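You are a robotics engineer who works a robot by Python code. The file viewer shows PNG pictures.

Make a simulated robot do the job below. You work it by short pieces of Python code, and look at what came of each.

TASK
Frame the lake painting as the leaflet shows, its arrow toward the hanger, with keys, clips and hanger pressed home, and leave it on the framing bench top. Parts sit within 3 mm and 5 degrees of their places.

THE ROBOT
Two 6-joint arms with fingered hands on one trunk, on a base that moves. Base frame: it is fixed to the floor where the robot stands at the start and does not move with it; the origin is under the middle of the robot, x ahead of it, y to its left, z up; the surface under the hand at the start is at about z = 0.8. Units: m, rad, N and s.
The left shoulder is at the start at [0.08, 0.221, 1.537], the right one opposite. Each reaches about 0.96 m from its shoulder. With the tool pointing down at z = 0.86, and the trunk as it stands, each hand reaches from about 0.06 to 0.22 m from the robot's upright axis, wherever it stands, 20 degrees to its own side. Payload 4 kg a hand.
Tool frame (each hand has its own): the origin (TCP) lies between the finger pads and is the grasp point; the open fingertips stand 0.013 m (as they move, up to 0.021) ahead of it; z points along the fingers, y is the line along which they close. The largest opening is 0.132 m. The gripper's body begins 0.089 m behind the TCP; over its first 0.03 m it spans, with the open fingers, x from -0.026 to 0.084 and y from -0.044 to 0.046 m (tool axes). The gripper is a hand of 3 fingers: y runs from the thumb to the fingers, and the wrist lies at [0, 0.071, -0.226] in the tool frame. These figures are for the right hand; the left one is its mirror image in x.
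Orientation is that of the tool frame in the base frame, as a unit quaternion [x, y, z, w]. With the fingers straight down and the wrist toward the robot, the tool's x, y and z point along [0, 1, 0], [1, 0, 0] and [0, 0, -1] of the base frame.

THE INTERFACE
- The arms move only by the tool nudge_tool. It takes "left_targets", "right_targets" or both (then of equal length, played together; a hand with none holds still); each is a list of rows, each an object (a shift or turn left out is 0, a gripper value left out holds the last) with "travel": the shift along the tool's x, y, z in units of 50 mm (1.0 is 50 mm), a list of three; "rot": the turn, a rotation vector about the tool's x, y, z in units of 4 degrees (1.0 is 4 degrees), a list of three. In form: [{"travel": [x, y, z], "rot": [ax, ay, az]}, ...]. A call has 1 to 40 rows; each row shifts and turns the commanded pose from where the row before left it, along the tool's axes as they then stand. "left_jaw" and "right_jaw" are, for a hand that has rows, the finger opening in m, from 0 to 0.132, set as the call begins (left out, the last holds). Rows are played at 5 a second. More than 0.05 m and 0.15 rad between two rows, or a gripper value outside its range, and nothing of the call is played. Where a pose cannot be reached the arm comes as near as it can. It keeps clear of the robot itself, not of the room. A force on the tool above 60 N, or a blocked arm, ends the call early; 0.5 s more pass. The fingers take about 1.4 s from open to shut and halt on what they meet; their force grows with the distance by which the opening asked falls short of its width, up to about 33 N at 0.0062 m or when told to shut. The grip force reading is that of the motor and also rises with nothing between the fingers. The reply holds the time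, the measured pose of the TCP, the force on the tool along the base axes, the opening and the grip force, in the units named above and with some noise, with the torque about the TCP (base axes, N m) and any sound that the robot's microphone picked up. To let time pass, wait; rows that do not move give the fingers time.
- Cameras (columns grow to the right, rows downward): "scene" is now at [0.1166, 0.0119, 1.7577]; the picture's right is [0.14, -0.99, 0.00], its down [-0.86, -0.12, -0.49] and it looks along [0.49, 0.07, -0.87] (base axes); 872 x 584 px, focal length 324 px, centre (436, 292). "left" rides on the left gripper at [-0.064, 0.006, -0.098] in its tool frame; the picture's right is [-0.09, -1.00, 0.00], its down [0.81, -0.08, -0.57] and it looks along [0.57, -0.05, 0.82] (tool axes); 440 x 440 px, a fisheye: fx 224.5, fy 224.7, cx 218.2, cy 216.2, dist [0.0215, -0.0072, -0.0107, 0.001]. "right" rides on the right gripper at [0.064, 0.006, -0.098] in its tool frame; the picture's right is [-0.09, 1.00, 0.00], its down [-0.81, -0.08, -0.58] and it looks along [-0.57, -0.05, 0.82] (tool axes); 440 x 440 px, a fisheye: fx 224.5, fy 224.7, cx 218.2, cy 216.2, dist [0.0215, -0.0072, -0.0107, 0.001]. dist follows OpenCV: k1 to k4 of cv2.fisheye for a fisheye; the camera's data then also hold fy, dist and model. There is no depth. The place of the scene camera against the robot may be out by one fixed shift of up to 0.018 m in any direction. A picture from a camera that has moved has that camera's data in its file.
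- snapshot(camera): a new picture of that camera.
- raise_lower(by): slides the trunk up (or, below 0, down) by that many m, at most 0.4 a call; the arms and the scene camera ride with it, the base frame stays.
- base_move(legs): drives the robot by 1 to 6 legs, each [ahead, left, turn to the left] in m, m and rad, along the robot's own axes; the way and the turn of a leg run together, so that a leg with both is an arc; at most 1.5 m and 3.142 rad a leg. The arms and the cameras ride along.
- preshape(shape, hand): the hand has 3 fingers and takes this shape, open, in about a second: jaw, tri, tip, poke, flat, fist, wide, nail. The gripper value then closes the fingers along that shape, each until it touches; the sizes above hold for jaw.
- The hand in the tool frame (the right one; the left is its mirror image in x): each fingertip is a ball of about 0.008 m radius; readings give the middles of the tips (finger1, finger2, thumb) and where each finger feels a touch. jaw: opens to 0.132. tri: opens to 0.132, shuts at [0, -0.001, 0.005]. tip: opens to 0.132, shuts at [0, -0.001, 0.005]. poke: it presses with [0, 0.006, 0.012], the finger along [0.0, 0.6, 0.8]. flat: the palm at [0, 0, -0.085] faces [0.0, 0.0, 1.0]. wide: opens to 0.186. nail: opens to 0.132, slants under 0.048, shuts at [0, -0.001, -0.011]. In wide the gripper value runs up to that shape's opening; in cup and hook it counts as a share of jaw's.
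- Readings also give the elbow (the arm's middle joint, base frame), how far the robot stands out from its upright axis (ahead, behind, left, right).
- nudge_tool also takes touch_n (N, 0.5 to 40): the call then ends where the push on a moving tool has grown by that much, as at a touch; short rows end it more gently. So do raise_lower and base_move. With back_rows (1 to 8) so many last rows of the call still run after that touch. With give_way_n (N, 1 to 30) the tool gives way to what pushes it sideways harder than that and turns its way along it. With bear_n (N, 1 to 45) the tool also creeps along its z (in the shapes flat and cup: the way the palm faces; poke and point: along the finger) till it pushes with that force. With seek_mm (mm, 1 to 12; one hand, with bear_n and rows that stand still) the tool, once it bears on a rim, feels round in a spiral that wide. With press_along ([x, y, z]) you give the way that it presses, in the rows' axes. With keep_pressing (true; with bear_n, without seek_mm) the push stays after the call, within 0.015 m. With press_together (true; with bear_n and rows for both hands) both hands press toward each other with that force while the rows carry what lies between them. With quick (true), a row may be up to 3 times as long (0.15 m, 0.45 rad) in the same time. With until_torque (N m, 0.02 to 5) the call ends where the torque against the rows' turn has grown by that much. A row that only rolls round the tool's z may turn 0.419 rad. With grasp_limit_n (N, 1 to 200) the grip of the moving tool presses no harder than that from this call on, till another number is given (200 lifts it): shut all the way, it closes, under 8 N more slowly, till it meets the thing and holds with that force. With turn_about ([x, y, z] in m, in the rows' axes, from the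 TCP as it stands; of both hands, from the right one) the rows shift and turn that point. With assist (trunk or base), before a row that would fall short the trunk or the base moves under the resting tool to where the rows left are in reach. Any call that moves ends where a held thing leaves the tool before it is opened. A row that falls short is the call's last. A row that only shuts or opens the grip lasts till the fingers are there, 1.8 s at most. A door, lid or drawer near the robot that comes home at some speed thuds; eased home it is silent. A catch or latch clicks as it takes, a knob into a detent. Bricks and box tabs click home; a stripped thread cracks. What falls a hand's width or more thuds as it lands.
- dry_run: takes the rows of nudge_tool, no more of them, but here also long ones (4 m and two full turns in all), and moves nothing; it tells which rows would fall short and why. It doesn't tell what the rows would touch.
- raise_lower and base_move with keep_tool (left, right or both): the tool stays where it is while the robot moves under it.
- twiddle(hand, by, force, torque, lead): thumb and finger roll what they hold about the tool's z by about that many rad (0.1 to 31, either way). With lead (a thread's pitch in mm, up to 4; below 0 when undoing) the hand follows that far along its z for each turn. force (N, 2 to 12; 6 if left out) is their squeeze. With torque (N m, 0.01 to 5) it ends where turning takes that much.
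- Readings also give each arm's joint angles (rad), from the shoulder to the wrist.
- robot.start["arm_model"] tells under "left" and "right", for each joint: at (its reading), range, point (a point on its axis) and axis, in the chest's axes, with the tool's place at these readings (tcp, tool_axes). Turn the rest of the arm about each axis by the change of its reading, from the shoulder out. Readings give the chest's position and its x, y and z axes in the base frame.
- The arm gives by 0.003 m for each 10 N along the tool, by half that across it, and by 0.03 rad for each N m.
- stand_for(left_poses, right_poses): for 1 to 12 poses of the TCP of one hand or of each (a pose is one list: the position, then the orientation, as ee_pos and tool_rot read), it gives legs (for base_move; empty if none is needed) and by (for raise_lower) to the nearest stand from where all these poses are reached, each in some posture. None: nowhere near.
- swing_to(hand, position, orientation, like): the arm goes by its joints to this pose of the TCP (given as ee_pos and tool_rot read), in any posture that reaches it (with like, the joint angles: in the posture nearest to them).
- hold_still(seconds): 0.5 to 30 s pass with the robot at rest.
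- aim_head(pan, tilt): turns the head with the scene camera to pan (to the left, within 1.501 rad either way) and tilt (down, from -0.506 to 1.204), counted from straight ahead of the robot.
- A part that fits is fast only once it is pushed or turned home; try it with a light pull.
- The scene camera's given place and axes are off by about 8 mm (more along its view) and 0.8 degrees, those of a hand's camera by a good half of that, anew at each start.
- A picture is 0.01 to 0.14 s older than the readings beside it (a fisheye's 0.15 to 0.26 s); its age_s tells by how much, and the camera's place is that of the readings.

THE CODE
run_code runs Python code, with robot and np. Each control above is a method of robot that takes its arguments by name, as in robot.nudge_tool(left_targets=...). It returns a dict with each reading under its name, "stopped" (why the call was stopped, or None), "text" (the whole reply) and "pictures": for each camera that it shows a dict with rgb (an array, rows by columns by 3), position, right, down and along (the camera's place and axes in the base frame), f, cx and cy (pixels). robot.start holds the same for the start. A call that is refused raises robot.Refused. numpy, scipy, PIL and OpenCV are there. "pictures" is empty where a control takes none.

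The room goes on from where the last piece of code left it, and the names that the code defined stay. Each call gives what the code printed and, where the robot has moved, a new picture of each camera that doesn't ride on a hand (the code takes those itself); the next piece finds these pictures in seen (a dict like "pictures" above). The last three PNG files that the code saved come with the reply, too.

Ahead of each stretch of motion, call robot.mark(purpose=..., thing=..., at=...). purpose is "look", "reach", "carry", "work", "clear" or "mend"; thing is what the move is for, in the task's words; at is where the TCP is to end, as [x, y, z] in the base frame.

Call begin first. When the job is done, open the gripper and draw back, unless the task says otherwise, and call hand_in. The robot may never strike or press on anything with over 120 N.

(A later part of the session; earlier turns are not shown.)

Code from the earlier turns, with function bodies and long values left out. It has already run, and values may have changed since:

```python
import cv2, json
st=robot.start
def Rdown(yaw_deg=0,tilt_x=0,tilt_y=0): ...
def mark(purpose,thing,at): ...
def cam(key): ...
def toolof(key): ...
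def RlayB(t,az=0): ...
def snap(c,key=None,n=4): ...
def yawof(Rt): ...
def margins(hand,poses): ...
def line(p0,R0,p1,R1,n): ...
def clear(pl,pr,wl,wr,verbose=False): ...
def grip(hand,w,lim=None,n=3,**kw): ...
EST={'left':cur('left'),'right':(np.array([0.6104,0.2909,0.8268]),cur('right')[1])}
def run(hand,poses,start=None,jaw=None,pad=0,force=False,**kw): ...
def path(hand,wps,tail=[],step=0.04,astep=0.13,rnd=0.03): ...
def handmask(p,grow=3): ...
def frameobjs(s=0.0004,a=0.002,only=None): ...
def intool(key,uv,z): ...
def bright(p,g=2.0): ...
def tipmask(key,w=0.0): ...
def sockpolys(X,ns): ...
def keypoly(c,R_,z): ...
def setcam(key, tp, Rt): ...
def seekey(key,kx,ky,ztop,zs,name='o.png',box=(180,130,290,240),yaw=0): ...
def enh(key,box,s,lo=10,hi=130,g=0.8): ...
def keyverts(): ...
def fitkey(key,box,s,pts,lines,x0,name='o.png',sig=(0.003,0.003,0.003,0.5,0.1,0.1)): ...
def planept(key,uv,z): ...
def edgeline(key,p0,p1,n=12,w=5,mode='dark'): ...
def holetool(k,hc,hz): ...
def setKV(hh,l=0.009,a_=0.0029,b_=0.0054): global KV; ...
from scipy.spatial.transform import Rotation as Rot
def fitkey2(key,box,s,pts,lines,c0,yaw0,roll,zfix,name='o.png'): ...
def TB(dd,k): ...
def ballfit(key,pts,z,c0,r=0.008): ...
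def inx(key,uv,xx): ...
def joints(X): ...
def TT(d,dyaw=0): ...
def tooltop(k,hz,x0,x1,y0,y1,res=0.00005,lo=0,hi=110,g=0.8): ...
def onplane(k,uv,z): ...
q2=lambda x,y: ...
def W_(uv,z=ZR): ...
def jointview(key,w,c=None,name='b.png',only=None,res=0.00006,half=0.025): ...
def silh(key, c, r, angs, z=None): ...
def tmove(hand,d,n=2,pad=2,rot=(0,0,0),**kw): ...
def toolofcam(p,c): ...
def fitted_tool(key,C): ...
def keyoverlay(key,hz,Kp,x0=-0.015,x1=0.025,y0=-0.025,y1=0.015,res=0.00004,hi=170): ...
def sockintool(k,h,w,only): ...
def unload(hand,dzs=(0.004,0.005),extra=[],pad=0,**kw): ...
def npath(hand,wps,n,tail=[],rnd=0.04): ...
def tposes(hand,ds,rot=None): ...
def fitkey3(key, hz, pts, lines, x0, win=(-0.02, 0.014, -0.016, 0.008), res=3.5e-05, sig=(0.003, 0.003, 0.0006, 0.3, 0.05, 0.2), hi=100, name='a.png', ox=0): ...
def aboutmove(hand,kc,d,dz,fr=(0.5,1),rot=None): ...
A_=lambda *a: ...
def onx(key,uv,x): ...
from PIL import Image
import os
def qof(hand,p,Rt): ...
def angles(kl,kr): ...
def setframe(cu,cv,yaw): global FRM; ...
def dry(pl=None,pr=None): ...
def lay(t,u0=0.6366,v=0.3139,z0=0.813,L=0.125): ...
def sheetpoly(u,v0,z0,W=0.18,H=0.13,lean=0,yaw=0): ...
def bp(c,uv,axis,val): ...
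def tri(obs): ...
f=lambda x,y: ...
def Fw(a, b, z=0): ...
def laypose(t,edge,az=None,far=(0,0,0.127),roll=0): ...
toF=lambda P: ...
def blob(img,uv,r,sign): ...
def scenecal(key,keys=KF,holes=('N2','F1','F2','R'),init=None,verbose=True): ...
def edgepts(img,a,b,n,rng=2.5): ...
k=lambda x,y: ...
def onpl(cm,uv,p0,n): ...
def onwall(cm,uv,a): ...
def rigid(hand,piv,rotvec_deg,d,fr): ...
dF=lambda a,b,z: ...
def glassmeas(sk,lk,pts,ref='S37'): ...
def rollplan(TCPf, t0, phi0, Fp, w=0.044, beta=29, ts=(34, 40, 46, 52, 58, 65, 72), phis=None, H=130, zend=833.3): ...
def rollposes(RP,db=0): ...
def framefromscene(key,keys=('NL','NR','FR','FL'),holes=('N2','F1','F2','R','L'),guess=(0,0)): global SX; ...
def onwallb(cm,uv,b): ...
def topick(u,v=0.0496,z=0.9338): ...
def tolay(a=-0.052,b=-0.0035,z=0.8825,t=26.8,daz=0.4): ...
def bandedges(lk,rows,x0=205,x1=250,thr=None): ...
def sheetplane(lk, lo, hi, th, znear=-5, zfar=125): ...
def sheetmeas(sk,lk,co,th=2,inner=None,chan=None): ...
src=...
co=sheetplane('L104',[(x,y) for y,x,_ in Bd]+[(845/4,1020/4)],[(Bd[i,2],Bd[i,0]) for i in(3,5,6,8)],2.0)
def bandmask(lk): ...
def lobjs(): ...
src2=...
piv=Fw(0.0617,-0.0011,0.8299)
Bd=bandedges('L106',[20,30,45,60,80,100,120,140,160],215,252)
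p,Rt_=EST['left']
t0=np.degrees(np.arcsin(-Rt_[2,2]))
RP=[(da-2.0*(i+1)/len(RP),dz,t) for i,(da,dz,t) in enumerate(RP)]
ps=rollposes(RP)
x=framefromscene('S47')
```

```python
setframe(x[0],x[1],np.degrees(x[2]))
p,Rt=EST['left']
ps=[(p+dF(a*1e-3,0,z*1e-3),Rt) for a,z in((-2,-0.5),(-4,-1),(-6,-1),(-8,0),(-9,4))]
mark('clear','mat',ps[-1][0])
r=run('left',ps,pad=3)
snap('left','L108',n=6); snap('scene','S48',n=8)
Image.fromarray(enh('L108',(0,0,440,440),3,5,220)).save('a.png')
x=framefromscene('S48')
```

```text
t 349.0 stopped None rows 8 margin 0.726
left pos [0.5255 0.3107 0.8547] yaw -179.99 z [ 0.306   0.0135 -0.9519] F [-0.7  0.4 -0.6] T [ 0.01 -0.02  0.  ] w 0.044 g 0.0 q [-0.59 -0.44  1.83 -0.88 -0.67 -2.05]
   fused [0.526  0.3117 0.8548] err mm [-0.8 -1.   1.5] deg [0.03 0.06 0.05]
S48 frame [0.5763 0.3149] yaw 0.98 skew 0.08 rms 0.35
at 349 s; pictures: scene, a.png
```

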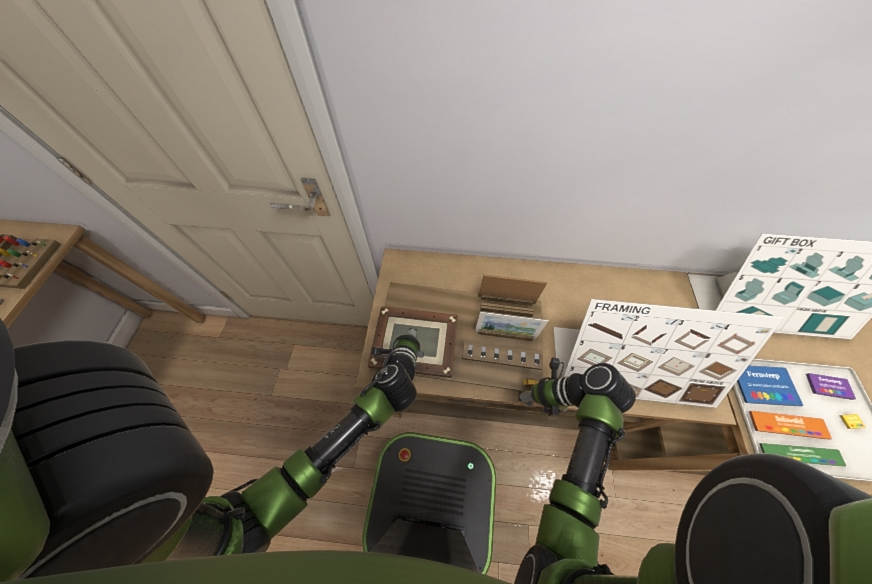

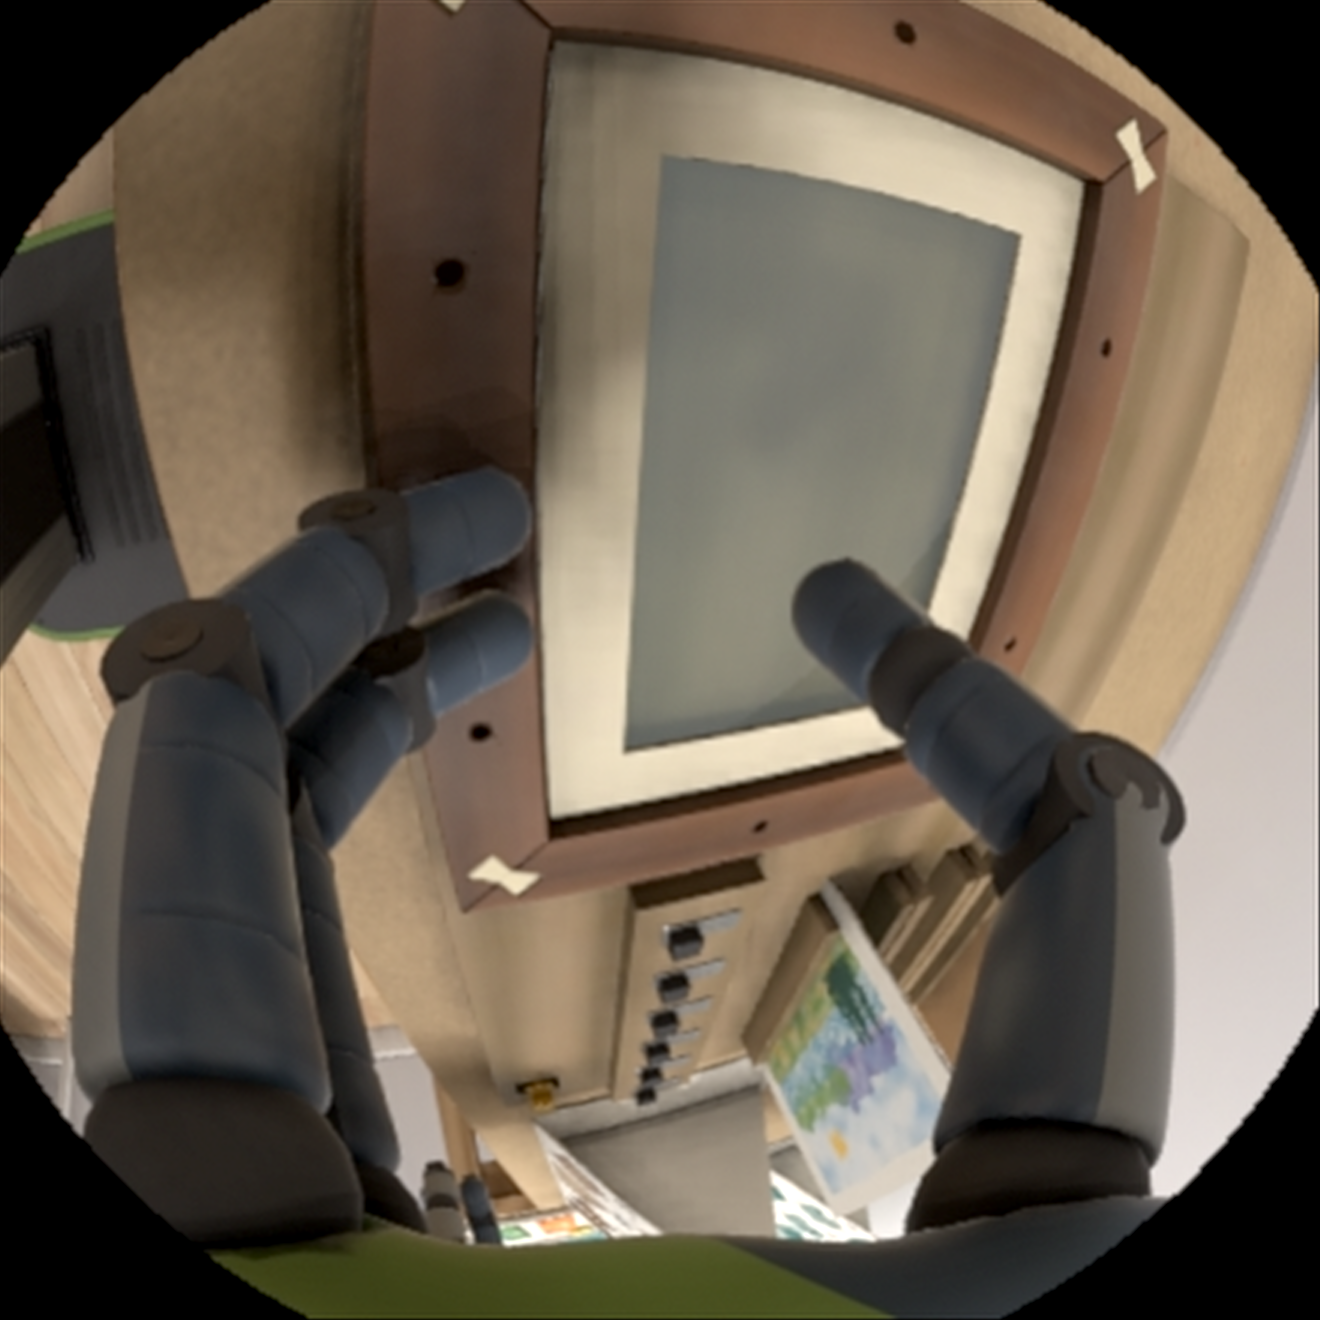

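```python
c=cam('L102'); print([bp(c,(x_/3,y_/3),2,0.937).round(4) for x_,y_ in((461,922),(377,300),(390,40),(627,938),(712,200))],toolof('L102')[0])
ps,g=topick(0.6338,z=0.9345)
clear(ps[:-4],[EST['right']]*len(ps),0.014,0.028); clear(ps[-1:],[EST['right']],0.014,0.028); print(margins('left',ps),dry(ps))
for a,R_ in ps: print(a.round(3))
```

```text
[array([ 0.6358, -0.043 ,  0.937 ]), array([0.6354, 0.098 , 0.937 ]), array([0.6357, 0.134 , 0.937 ]), array([ 0.678 , -0.0433,  0.937 ]), array([0.6774, 0.1125, 0.937 ])] [0.6769 0.0504 0.9328]
clear: arms 0.099 sheetsL 0.014 sheetsR 0.095 leaflet 0.071 lowL 0.870 lowR 0.850
clear: arms 0.061 sheetsL -0.008 sheetsR 0.095 leaflet 0.071 lowL 0.921 lowR 0.850
(0.485, 0.27) every row is in reach
[0.54  0.302 0.887]
[0.558 0.277 0.907]
[0.577 0.249 0.925]
[0.596 0.222 0.944]
[0.615 0.194 0.961]
[0.624 0.16  0.968]
[0.628 0.122 0.968]
[0.632 0.084 0.968]
[0.634 0.05  0.954]
[0.634 0.05  0.948]
[0.634 0.05  0.941]
[0.634 0.05  0.934]
at 349 s; pictures: scene
```

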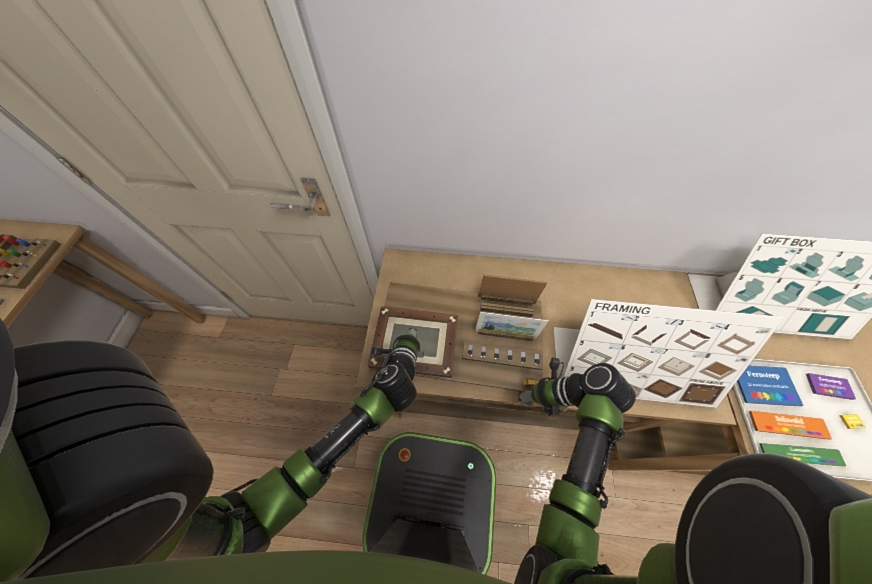

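```python
ps,g=topick(0.6330,z=0.9345)
mark('reach','lake painting',g)
r=run('left',ps,jaw=0.014,pad=3)
snap('left','L109',n=6)
Image.fromarray(enh('L109',(0,0,440,440),3,5,220)).save('a.png')
print(toolof('L109')[0])
```

```text
t 352.1 stopped None rows 15 margin 0.485
left pos [0.6332 0.0472 0.9347] yaw -179.63 z [ 0.0002  0.0028 -1.    ] F [0.  0.1 0. ] T [-0.02  0.    0.03] w 0.0131 g 0.0 q [-0.83  0.35  1.33 -0.54 -1.22 -2.24]
   fused [0.6341 0.0483 0.935 ] err mm [ 1.1 -1.3  0.5] deg [ 0.13 -0.05  0.31]
[0.6349 0.0493 0.9353]
at 352 s; pictures: scene, a.png
```

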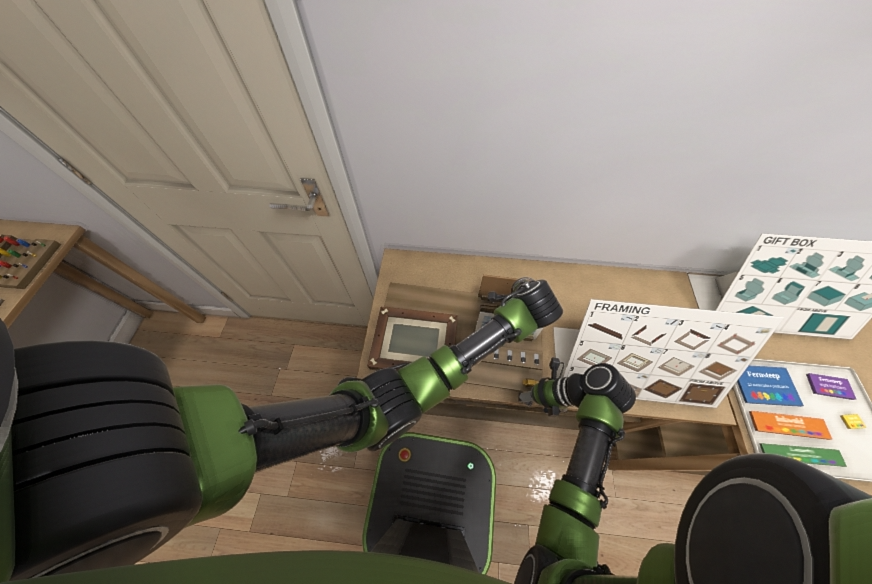

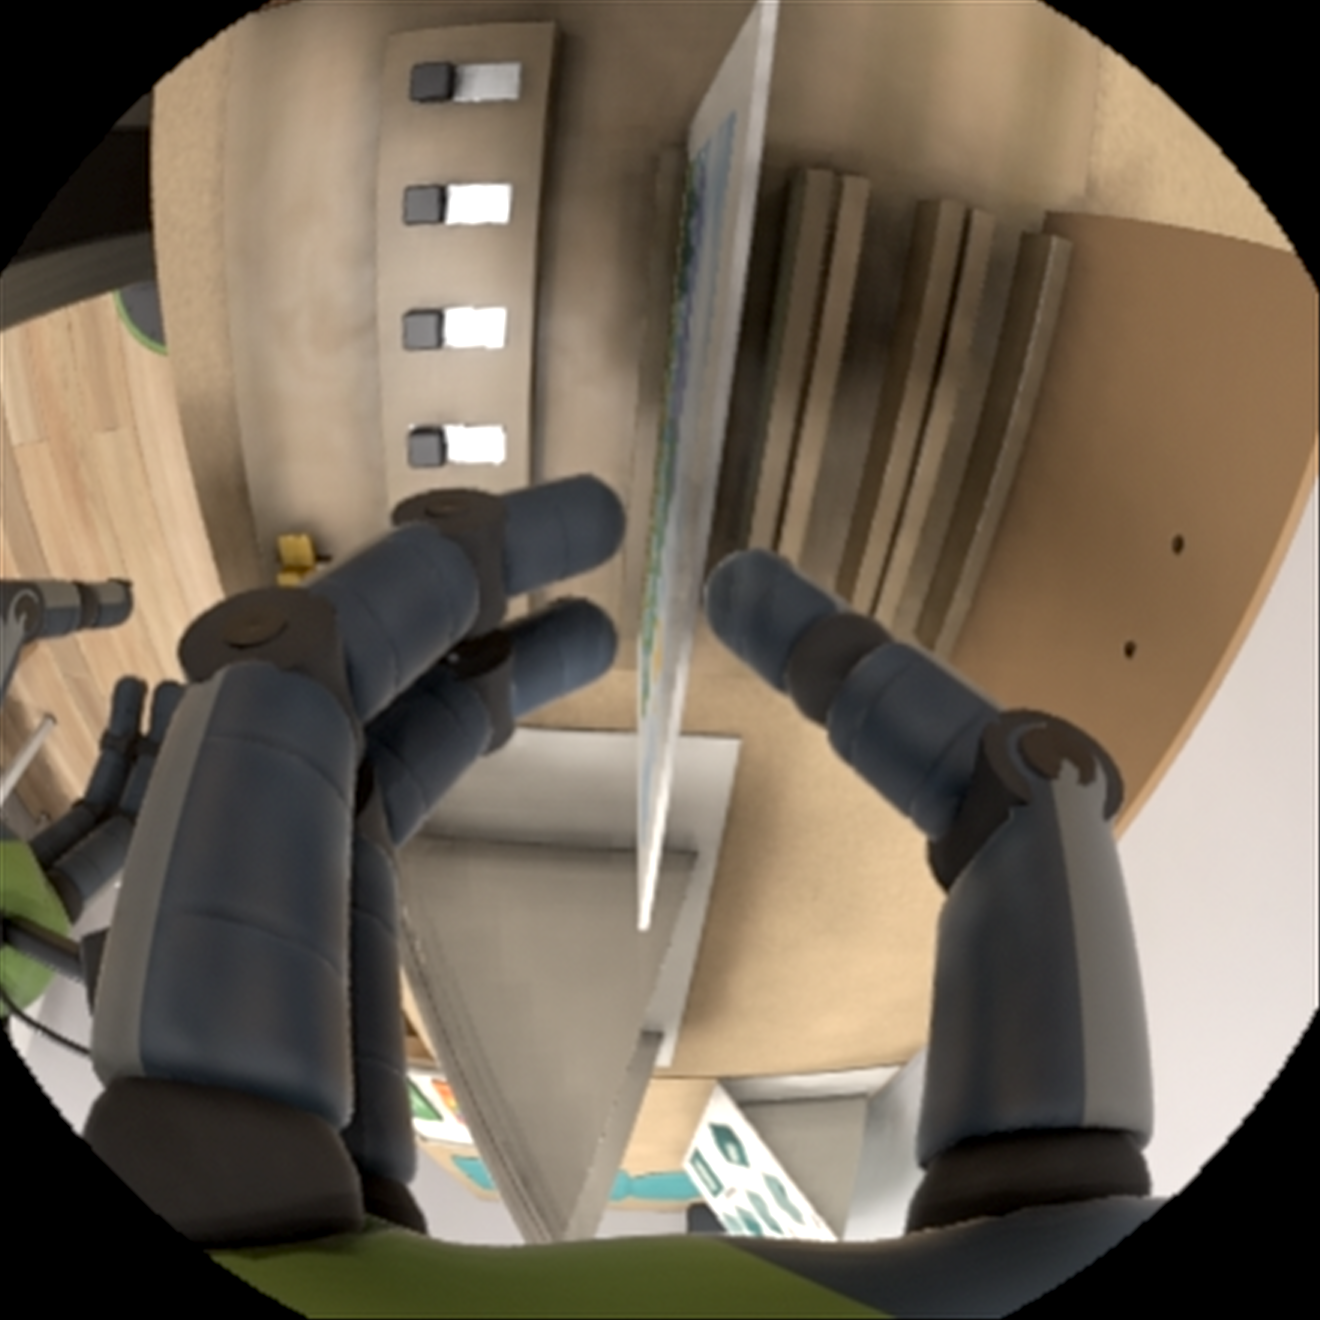

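```python
p,Rt=EST['left']
r=run('left',line(p,Rt,p+[0.0015,0.0005,-0.0015],Rt,1),pad=1)
r=grip('left',0.0,lim=25,n=4)
assert r['left_finger_force']>20 and all(t is not None for t in st['left_touch'])
p,Rt=EST['left']
mark('carry','lake painting',Fw(-0.049,-0.002,0.866))
ps=line(p,Rt,p+[0,0,0.012],Rt,2)+line(p+[0,0,0.012],Rt,p+[0,0.004,0.036],Rt,2)
r=run('left',ps,pad=3)
snap('left','L110',n=4)
Image.fromarray(enh('L110',(0,0,440,440),3,5,220)).save('a.png')
```

```text
t 352.8 stopped None rows 2 margin 0.524
left pos [0.6336 0.0483 0.9322] yaw -179.63 z [ 0.0002  0.0028 -1.    ] F [ 1.5  0.1 -0.3] T [0.   0.02 0.04] w 0.0131 g 0.0 q [-0.82  0.35  1.32 -0.54 -1.21 -2.24]
   fused [0.6349 0.0491 0.9328] err mm [-0.4 -0.1 -0.6] deg [ 0.04 -0.03  0.04]
t 354.2 stopped None
  | left_touch: [[-0.012, 0.0024, 0.0039], [0.0125, 0.0024, 0.0051], [0.0005, 0.0001, 0.0025]]
left pos [0.6335 0.0484 0.9319] yaw -179.70 z [-0.0027  0.003  -1.    ] F [ 0.   0.2 -0.6] T [ 0.    0.03 -0.01] w 0.0002 g 25.4 q [-0.82  0.35  1.32 -0.54 -1.21 -2.24]
   tips [[-0.0122, 0.0066, 0.0047], [0.0123, 0.007, 0.0052], [-0.0002, -0.0065, 0.0031]]
t 355.7 stopped None rows 7 margin 0.541
  | left_touch: [[-0.012, 0.0023, 0.0043], [0.0106, 0.0023, 0.005], [0.0005, 0.0002, 0.0033]]
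left pos [0.6343 0.0521 0.9699] yaw -179.63 z [ 0.0002  0.0028 -1.    ] F [-0.3 -0.1  0.4] T [ 0.01  0.02 -0.02] w 0.0002 g 24.9 q [-0.82  0.35  1.44 -0.52 -1.3  -2.3 ]
   fused [0.6354 0.0528 0.9703] err mm [ 0.2 -0.3  1. ] deg [-0.03  0.02 -0.03]
at 356 s; pictures: scene, a.png
```

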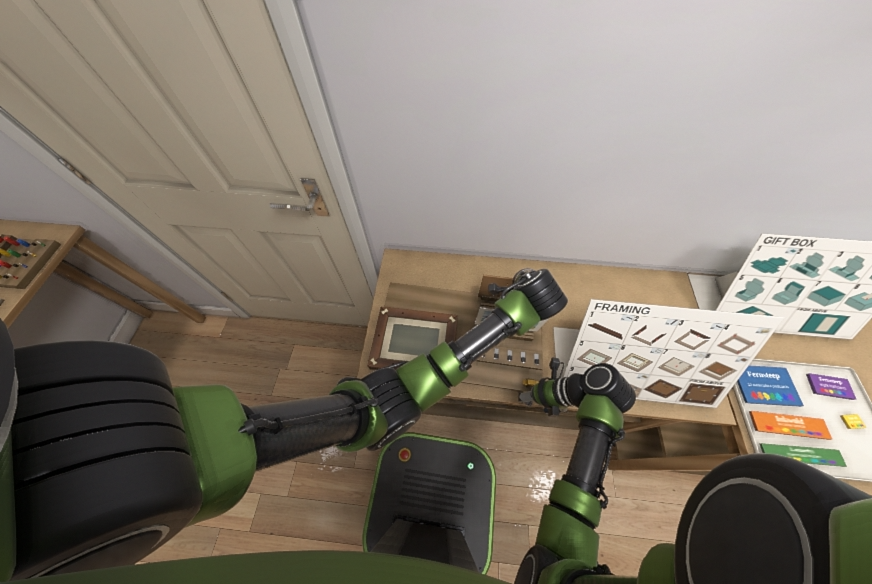

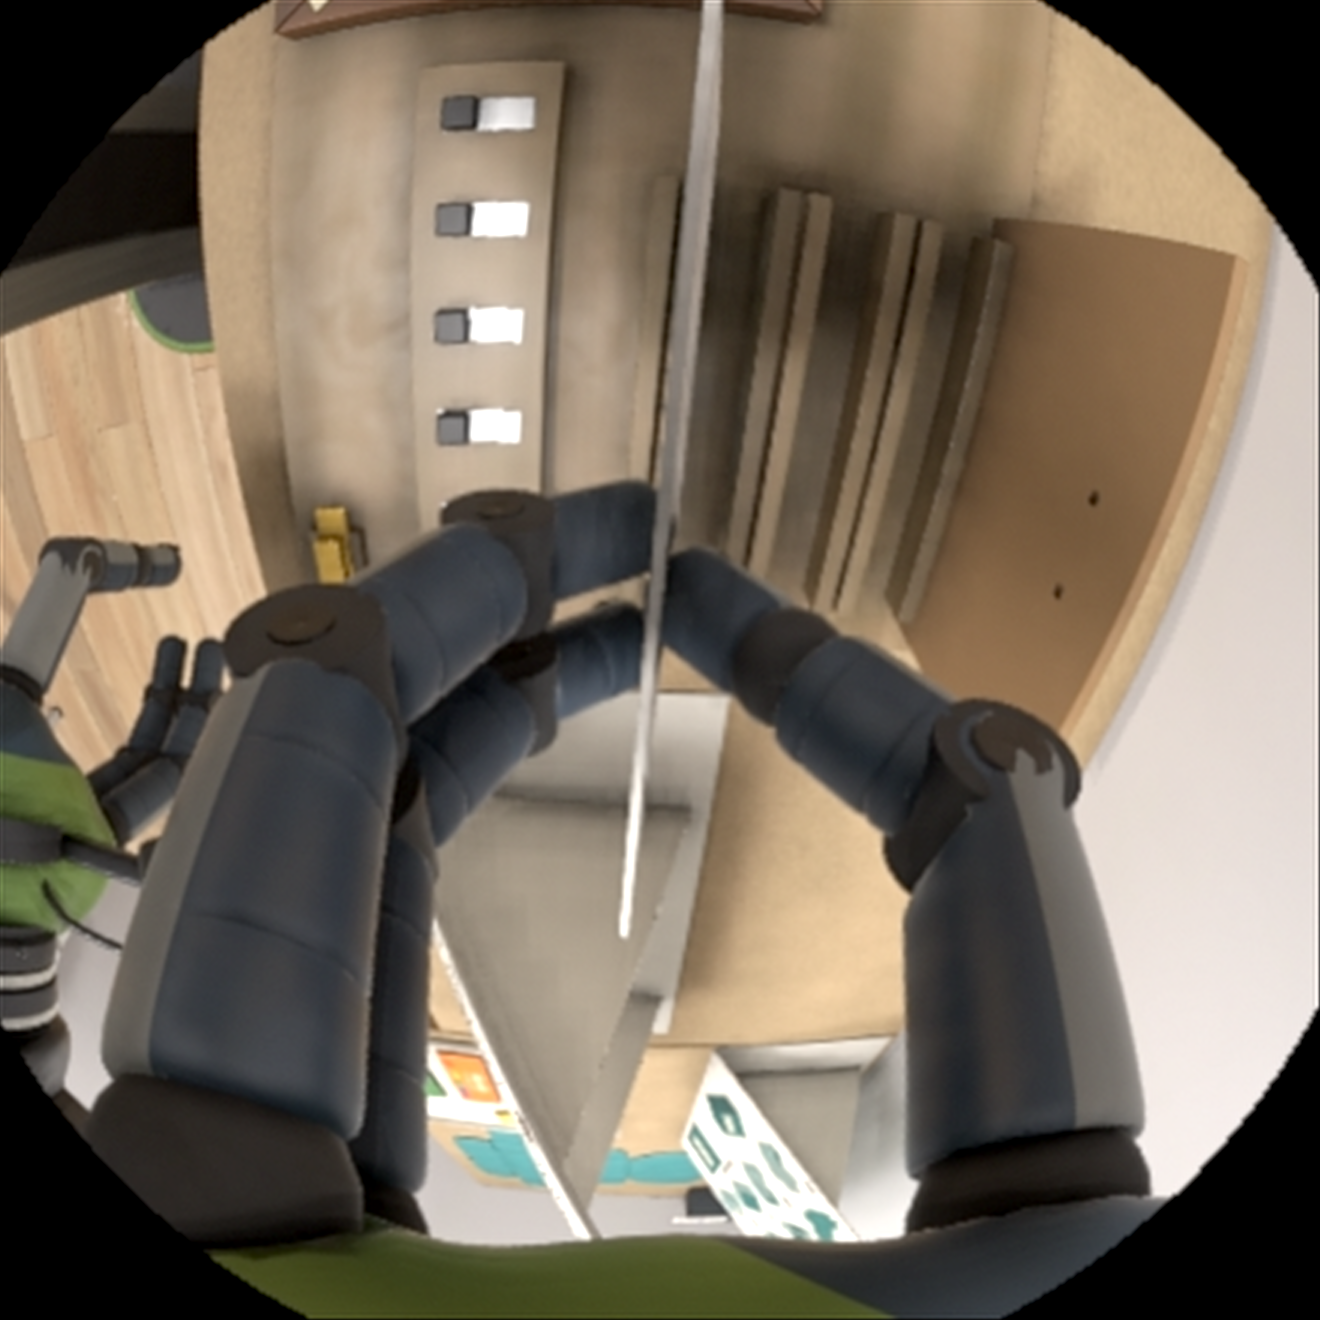

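```python
def tolay(a=-0.0515,b=-0.0027,z=0.8835,t=28.7,daz=0.0,roll=1.15):
    p,Rt=EST['left']; RH=Rot.from_euler('z',FRM[2]+daz,degrees=True).as_matrix()@Rot.from_euler('x',roll,degrees=True).as_matrix()@RlayB(t); H=Fw(a,b,z)
    um=min(p[0]-0.004,0.712)
    wp=[(np.array([p[0],0.20,0.969]),Rdown(-179.8)),(np.array([um-0.004,0.255,0.969]),RlayB(86)),(np.array([min(0.615,0.5*(um+H[0])),0.306,0.95]),RlayB(58,0.8)),(H+[0.002,0,0.013],RH)]
    ps=path('left',wp,tail=[(H,RH,2)],step=0.035,astep=0.08,rnd=0.02)
    low=min((a_+R_@np.array([x,-0.004,0.127]))[2] for a_,R_ in ps[:-2] for x in(-0.091,0.091)); print('lowest far edge on the way',low,margins('left',ps))
    return ps
ps=tolay(); print(ps[-1][1][:,2],yawof(ps[-1][1]),dry(ps))
r=run('left',ps,pad=4)
snap('left','L111',n=8); snap('scene','S49',n=10)
Image.fromarray(enh('L111',(0,0,300,300),4,5,220)).save('a.png')
Image.fromarray(enh('S49',(360,295,470,385),11,5,240)).save('b.png')
Bd=bandedges('L111',[20,30,45,60,80,100,120,140,160],215,252); print(Bd.round(1).T)
```

```text
lowest far edge on the way 0.8369752774081991 (0.359, 0.25)
[ 0.8769  0.024  -0.4801] 178.84180546531658 every row is in reach
t 360.8 stopped None rows 25 margin 0.359
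  | left_touch: [[-0.0115, 0.0016, 0.0038], [0.0113, -0.0002, 0.0045], [-0.0002, -0.0005, 0.0041]]
left pos [0.5242 0.312  0.8819] yaw 179.47 z [ 0.8762  0.0213 -0.4815] F [ 0.7  0.  -1.1] T [-0.01  0.03 -0.01] w 0.0002 g 25.0 q [-1.   -0.45  1.44 -2.06 -1.24 -0.86]
   fused [0.524  0.3121 0.883 ] err mm [-0.8  0.8 -0.5] deg [-0.43  0.04  0.06]
[[ 20.   30.   45.   60.   80.  100.  120.  140.  160. ]
 [228.8 228.1 227.2 226.2 224.5 223.2 221.5 220.1 222.7]
 [237.5 241.8 237.9 237.1 234.9 233.3 232.2 230.1 227.9]]
at 361 s; pictures: scene, a.png, b.png
```

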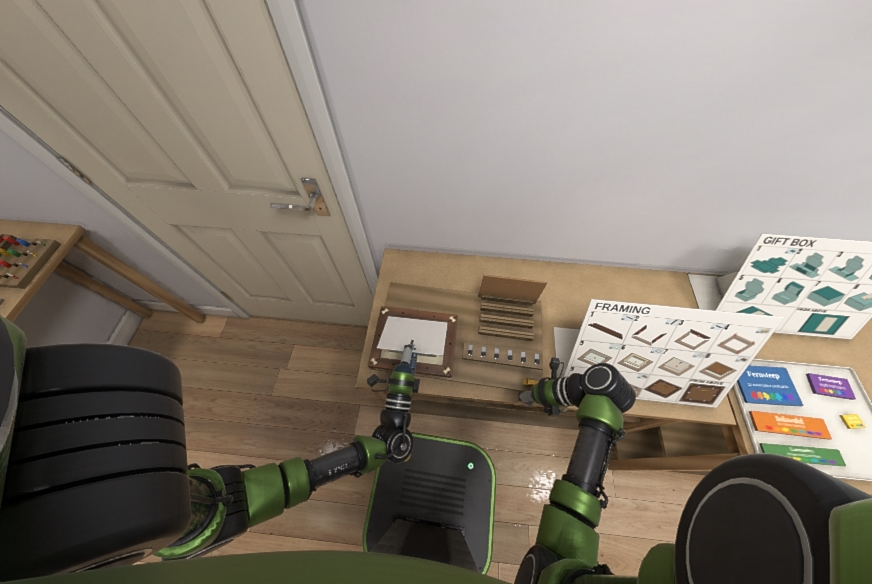

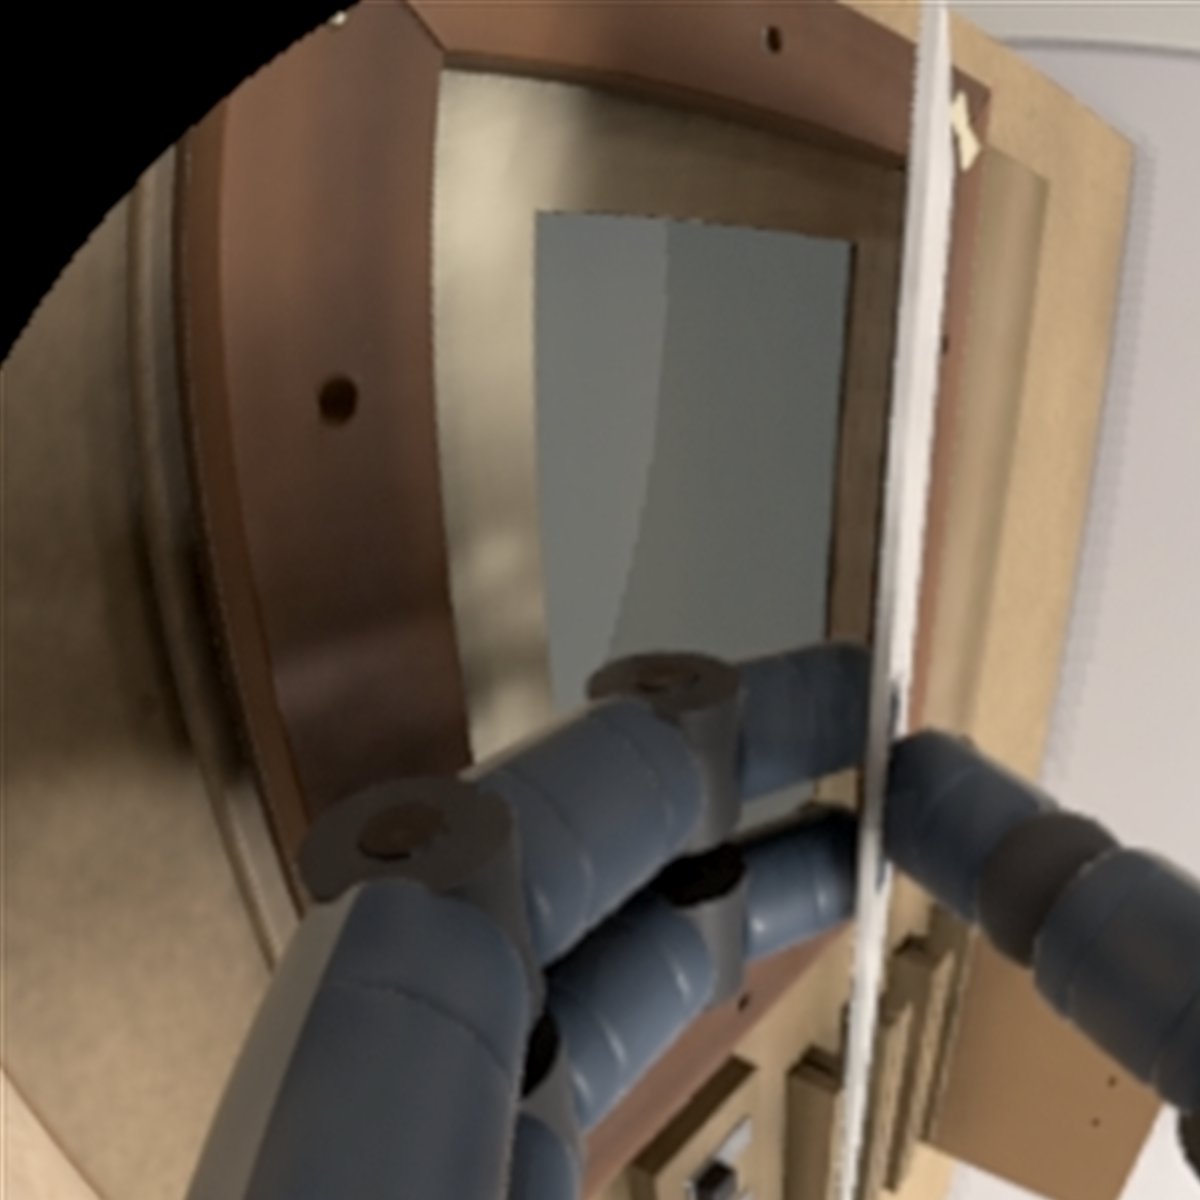

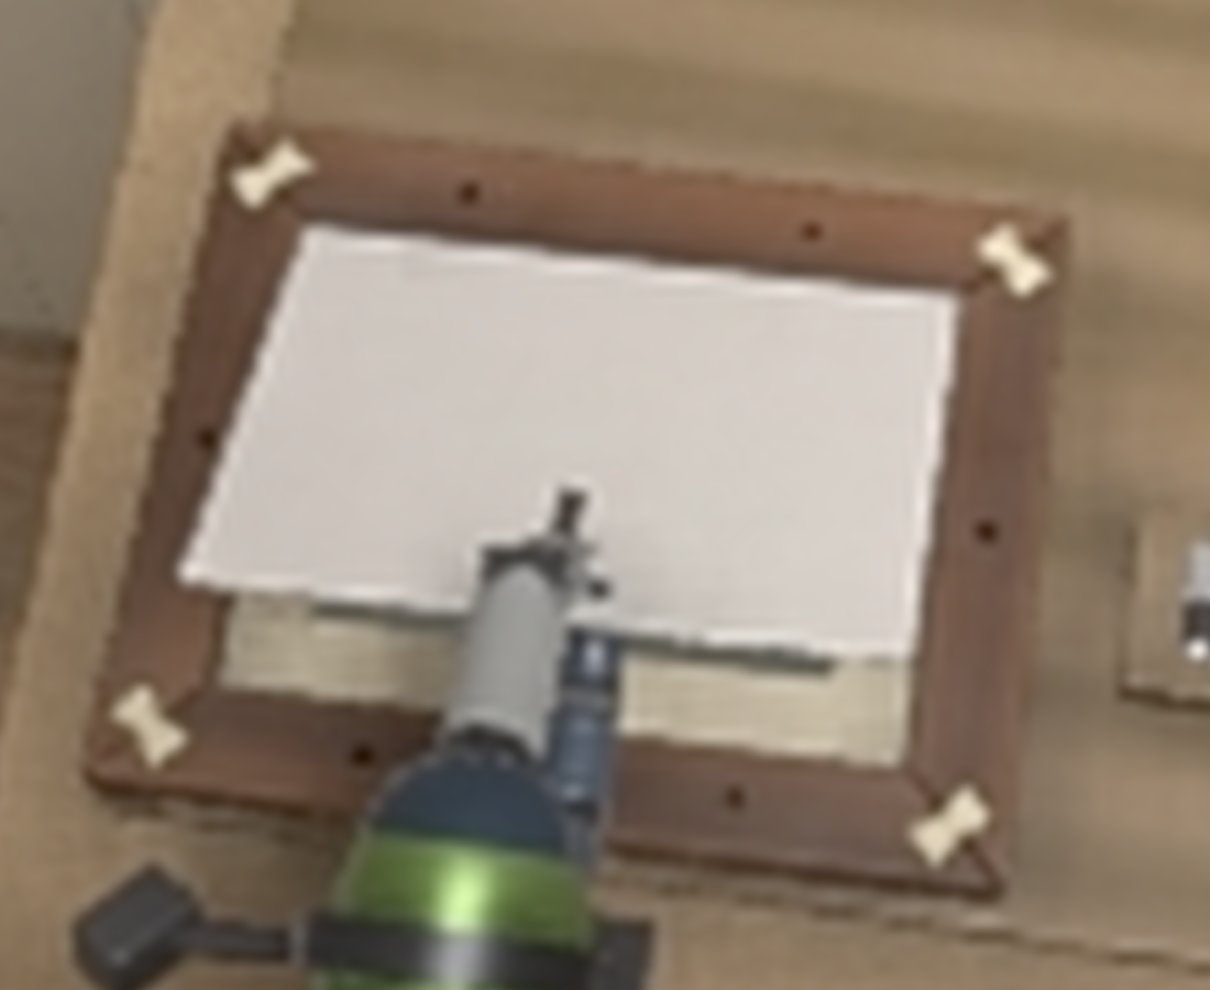

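```python
def bandmask(lk):
    m=handmask(cam(lk)).astype(np.uint8); cv2.fillPoly(m,[np.array([[226,0],[240,0],[240,45],[231,160],[220,300],[206,300],[215,160],[223,60]],np.int32)],1); return m>0
co=sheetplane('L111',[(x_,y) for y,x_,_ in Bd[:8]]+[(847/4,1020/4)],[(Bd[i,2],Bd[i,0]) for i in(3,4,5,6,7,8)],1.6)
x=framefromscene('S49')
tp,Rt,p0,nrm,res=sheetmeas('S49','L111',co,th=1.6)
print(toF(EST['left'][0]),EST['left'][0])
```

```text
plane in tool: y=0.90 + -0.0219 x + -0.0872 z res [ 0.1   0.07 -0.03 -0.08 -0.02 -0.1  -0.02 -0.04  0.11 -0.11  0.32  0.19 -0.45 -0.17  0.2 ]
S49 frame [0.5763 0.3147] yaw 1.01 skew 0.07 rms 0.30
 cam L111 d mm [ 1.44  0.54 -4.2 ] deg [-0.11 -0.34 -0.15]
  R2 [0.4963 0.3135 0.8238] yaw 180.94  n 75 mad 0.21
  R3 [0.5745 0.4198 0.8238] yaw 90.94  n 26 mad 0.14
  R4 [0.6562 0.3162 0.8238] yaw 0.94  n 84 mad 0.30
tool(F) [-51.    -1.66] 0.8805 t 28.37 yaw rel -0.04 tilt 23.4 n_b 0.78
left mean [-1.44 91.08] z 856.7 yaw -0.81 sd 0.1
right mean [  2.95 -90.17] z 857.5 yaw -0.31 sd 0.34
far mean [62.45 -1.16] z 830.4 yaw 0.3 sd 0.41
nearL mean [-58.12  56.5 ] z 881.7 yaw 0.53 sd 0.46
nearR mean [-57.44 -55.75] z 883.1 yaw 2.09 sd 0.5
centre b 0.37  W 181.1 near yaw 0.35
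[-0.0521 -0.0022] [0.5242 0.3118 0.8831]
at 361 s; pictures: b.png, c.png
```

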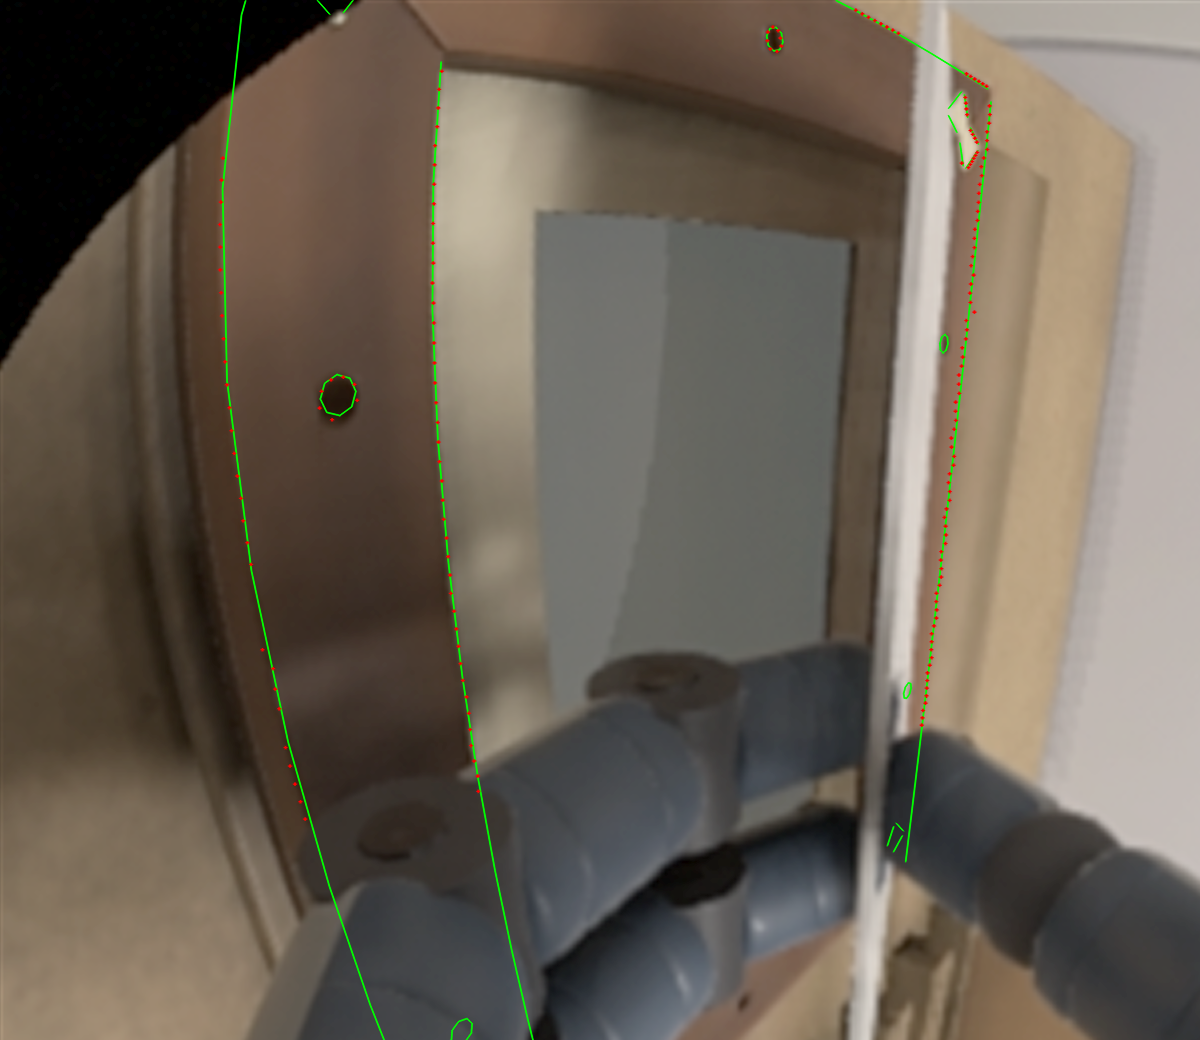

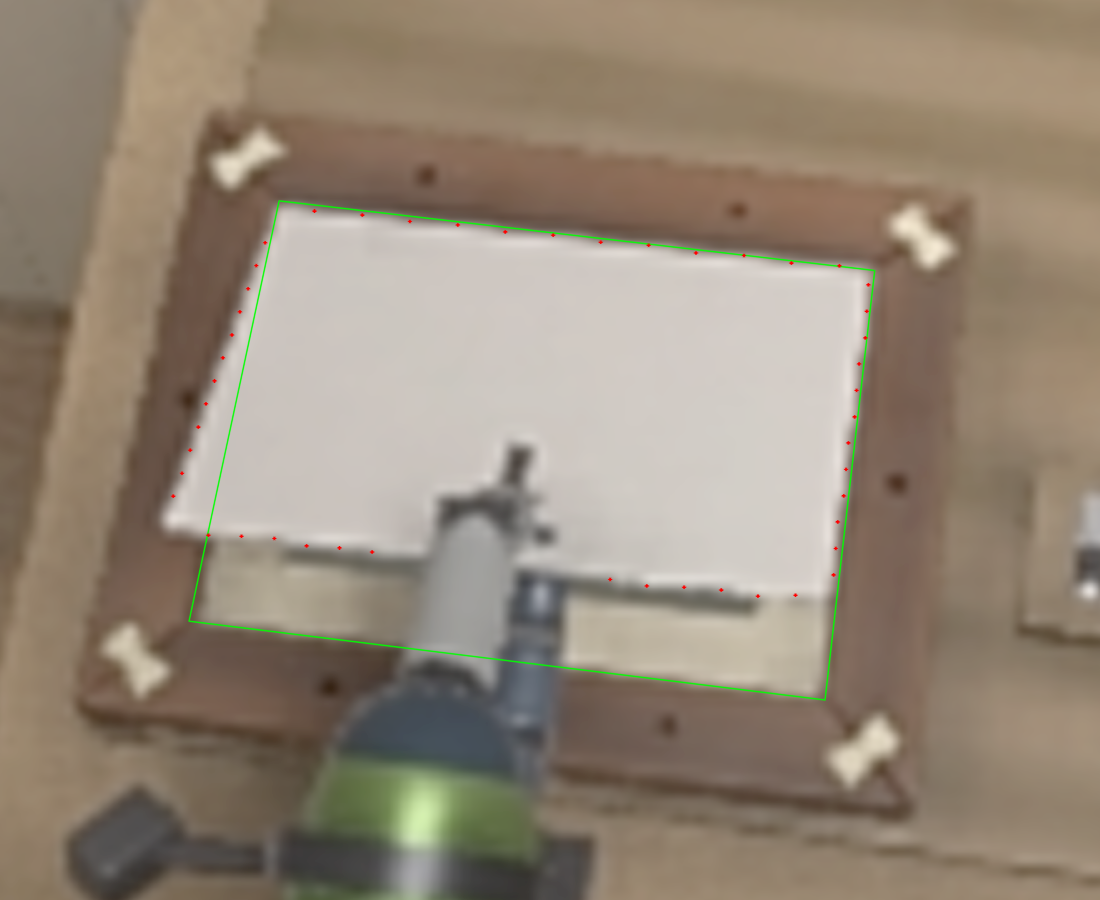

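```python
piv=Fw(0.0616,-0.0002,0.8325)
ps=rigid('left',piv,dF(1,0,0)*1.0+np.array([0,0,-0.1]),dF(0.0005,0.0006,-0.0052),[(0.6,0.45),(1,1)])
r=run('left',ps,pad=3)
snap('left','L112',n=8); snap('scene','S50',n=10)
tp,Rt,p0,nrm,res=sheetmeas('S50','L112',co,th=1.6)
print(toF(EST['left'][0]),EST['left'][0]); os.remove('b.png')
```

```text
t 361.9 stopped None rows 5 margin 0.627
  | left_touch: [[-0.0121, 0.0023, 0.0041], [0.0117, 0.0009, 0.0039], [0.0006, 0.0003, 0.0031]]
left pos [0.5249 0.3115 0.8765] yaw 176.90 z [ 0.8783  0.0215 -0.4775] F [ 0.5  0.2 -0.9] T [-0.01  0.   -0.01] w 0.0002 g 25.1 q [-0.99 -0.44  1.41 -2.09 -1.24 -0.86]
   fused [0.5255 0.3112 0.8772] err mm [ 0.8 -0.6 -0.6] deg [ 0.17 -0.15 -0.41]
 cam L112 d mm [-0.67  1.45 -3.53] deg [-0.16 -0.47 -0.25]
  R2 [0.4963 0.3135 0.8238] yaw 180.94  n 70 mad 0.20
  R3 [0.5745 0.4198 0.8238] yaw 90.94  n 30 mad 0.13
  R4 [0.6562 0.3162 0.8238] yaw 0.94  n 102 mad 0.20
tool(F) [-50.72  -2.23] 0.8753 t 28.16 yaw rel -0.57 tilt 23.19 n_b -0.55
left mean [-1.21 90.38] z 854.1 yaw -0.89 sd 0.13
right mean [  3.24 -90.86] z 850.3 yaw -0.74 sd 0.28
far mean [63.08 -1.57] z 825.6 yaw -0.05 sd 0.35
nearL mean [-57.38  56.03] z 877.8 yaw -0.43 sd 0.32
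nearR mean [-57.35 -56.3 ] z 876.6 yaw 0.96 sd 0.38
centre b -0.33  W 181.1 near yaw 0.01
[-0.0515 -0.0023] [0.5248 0.3117 0.8779]
at 362 s; pictures: scene, c.png
```

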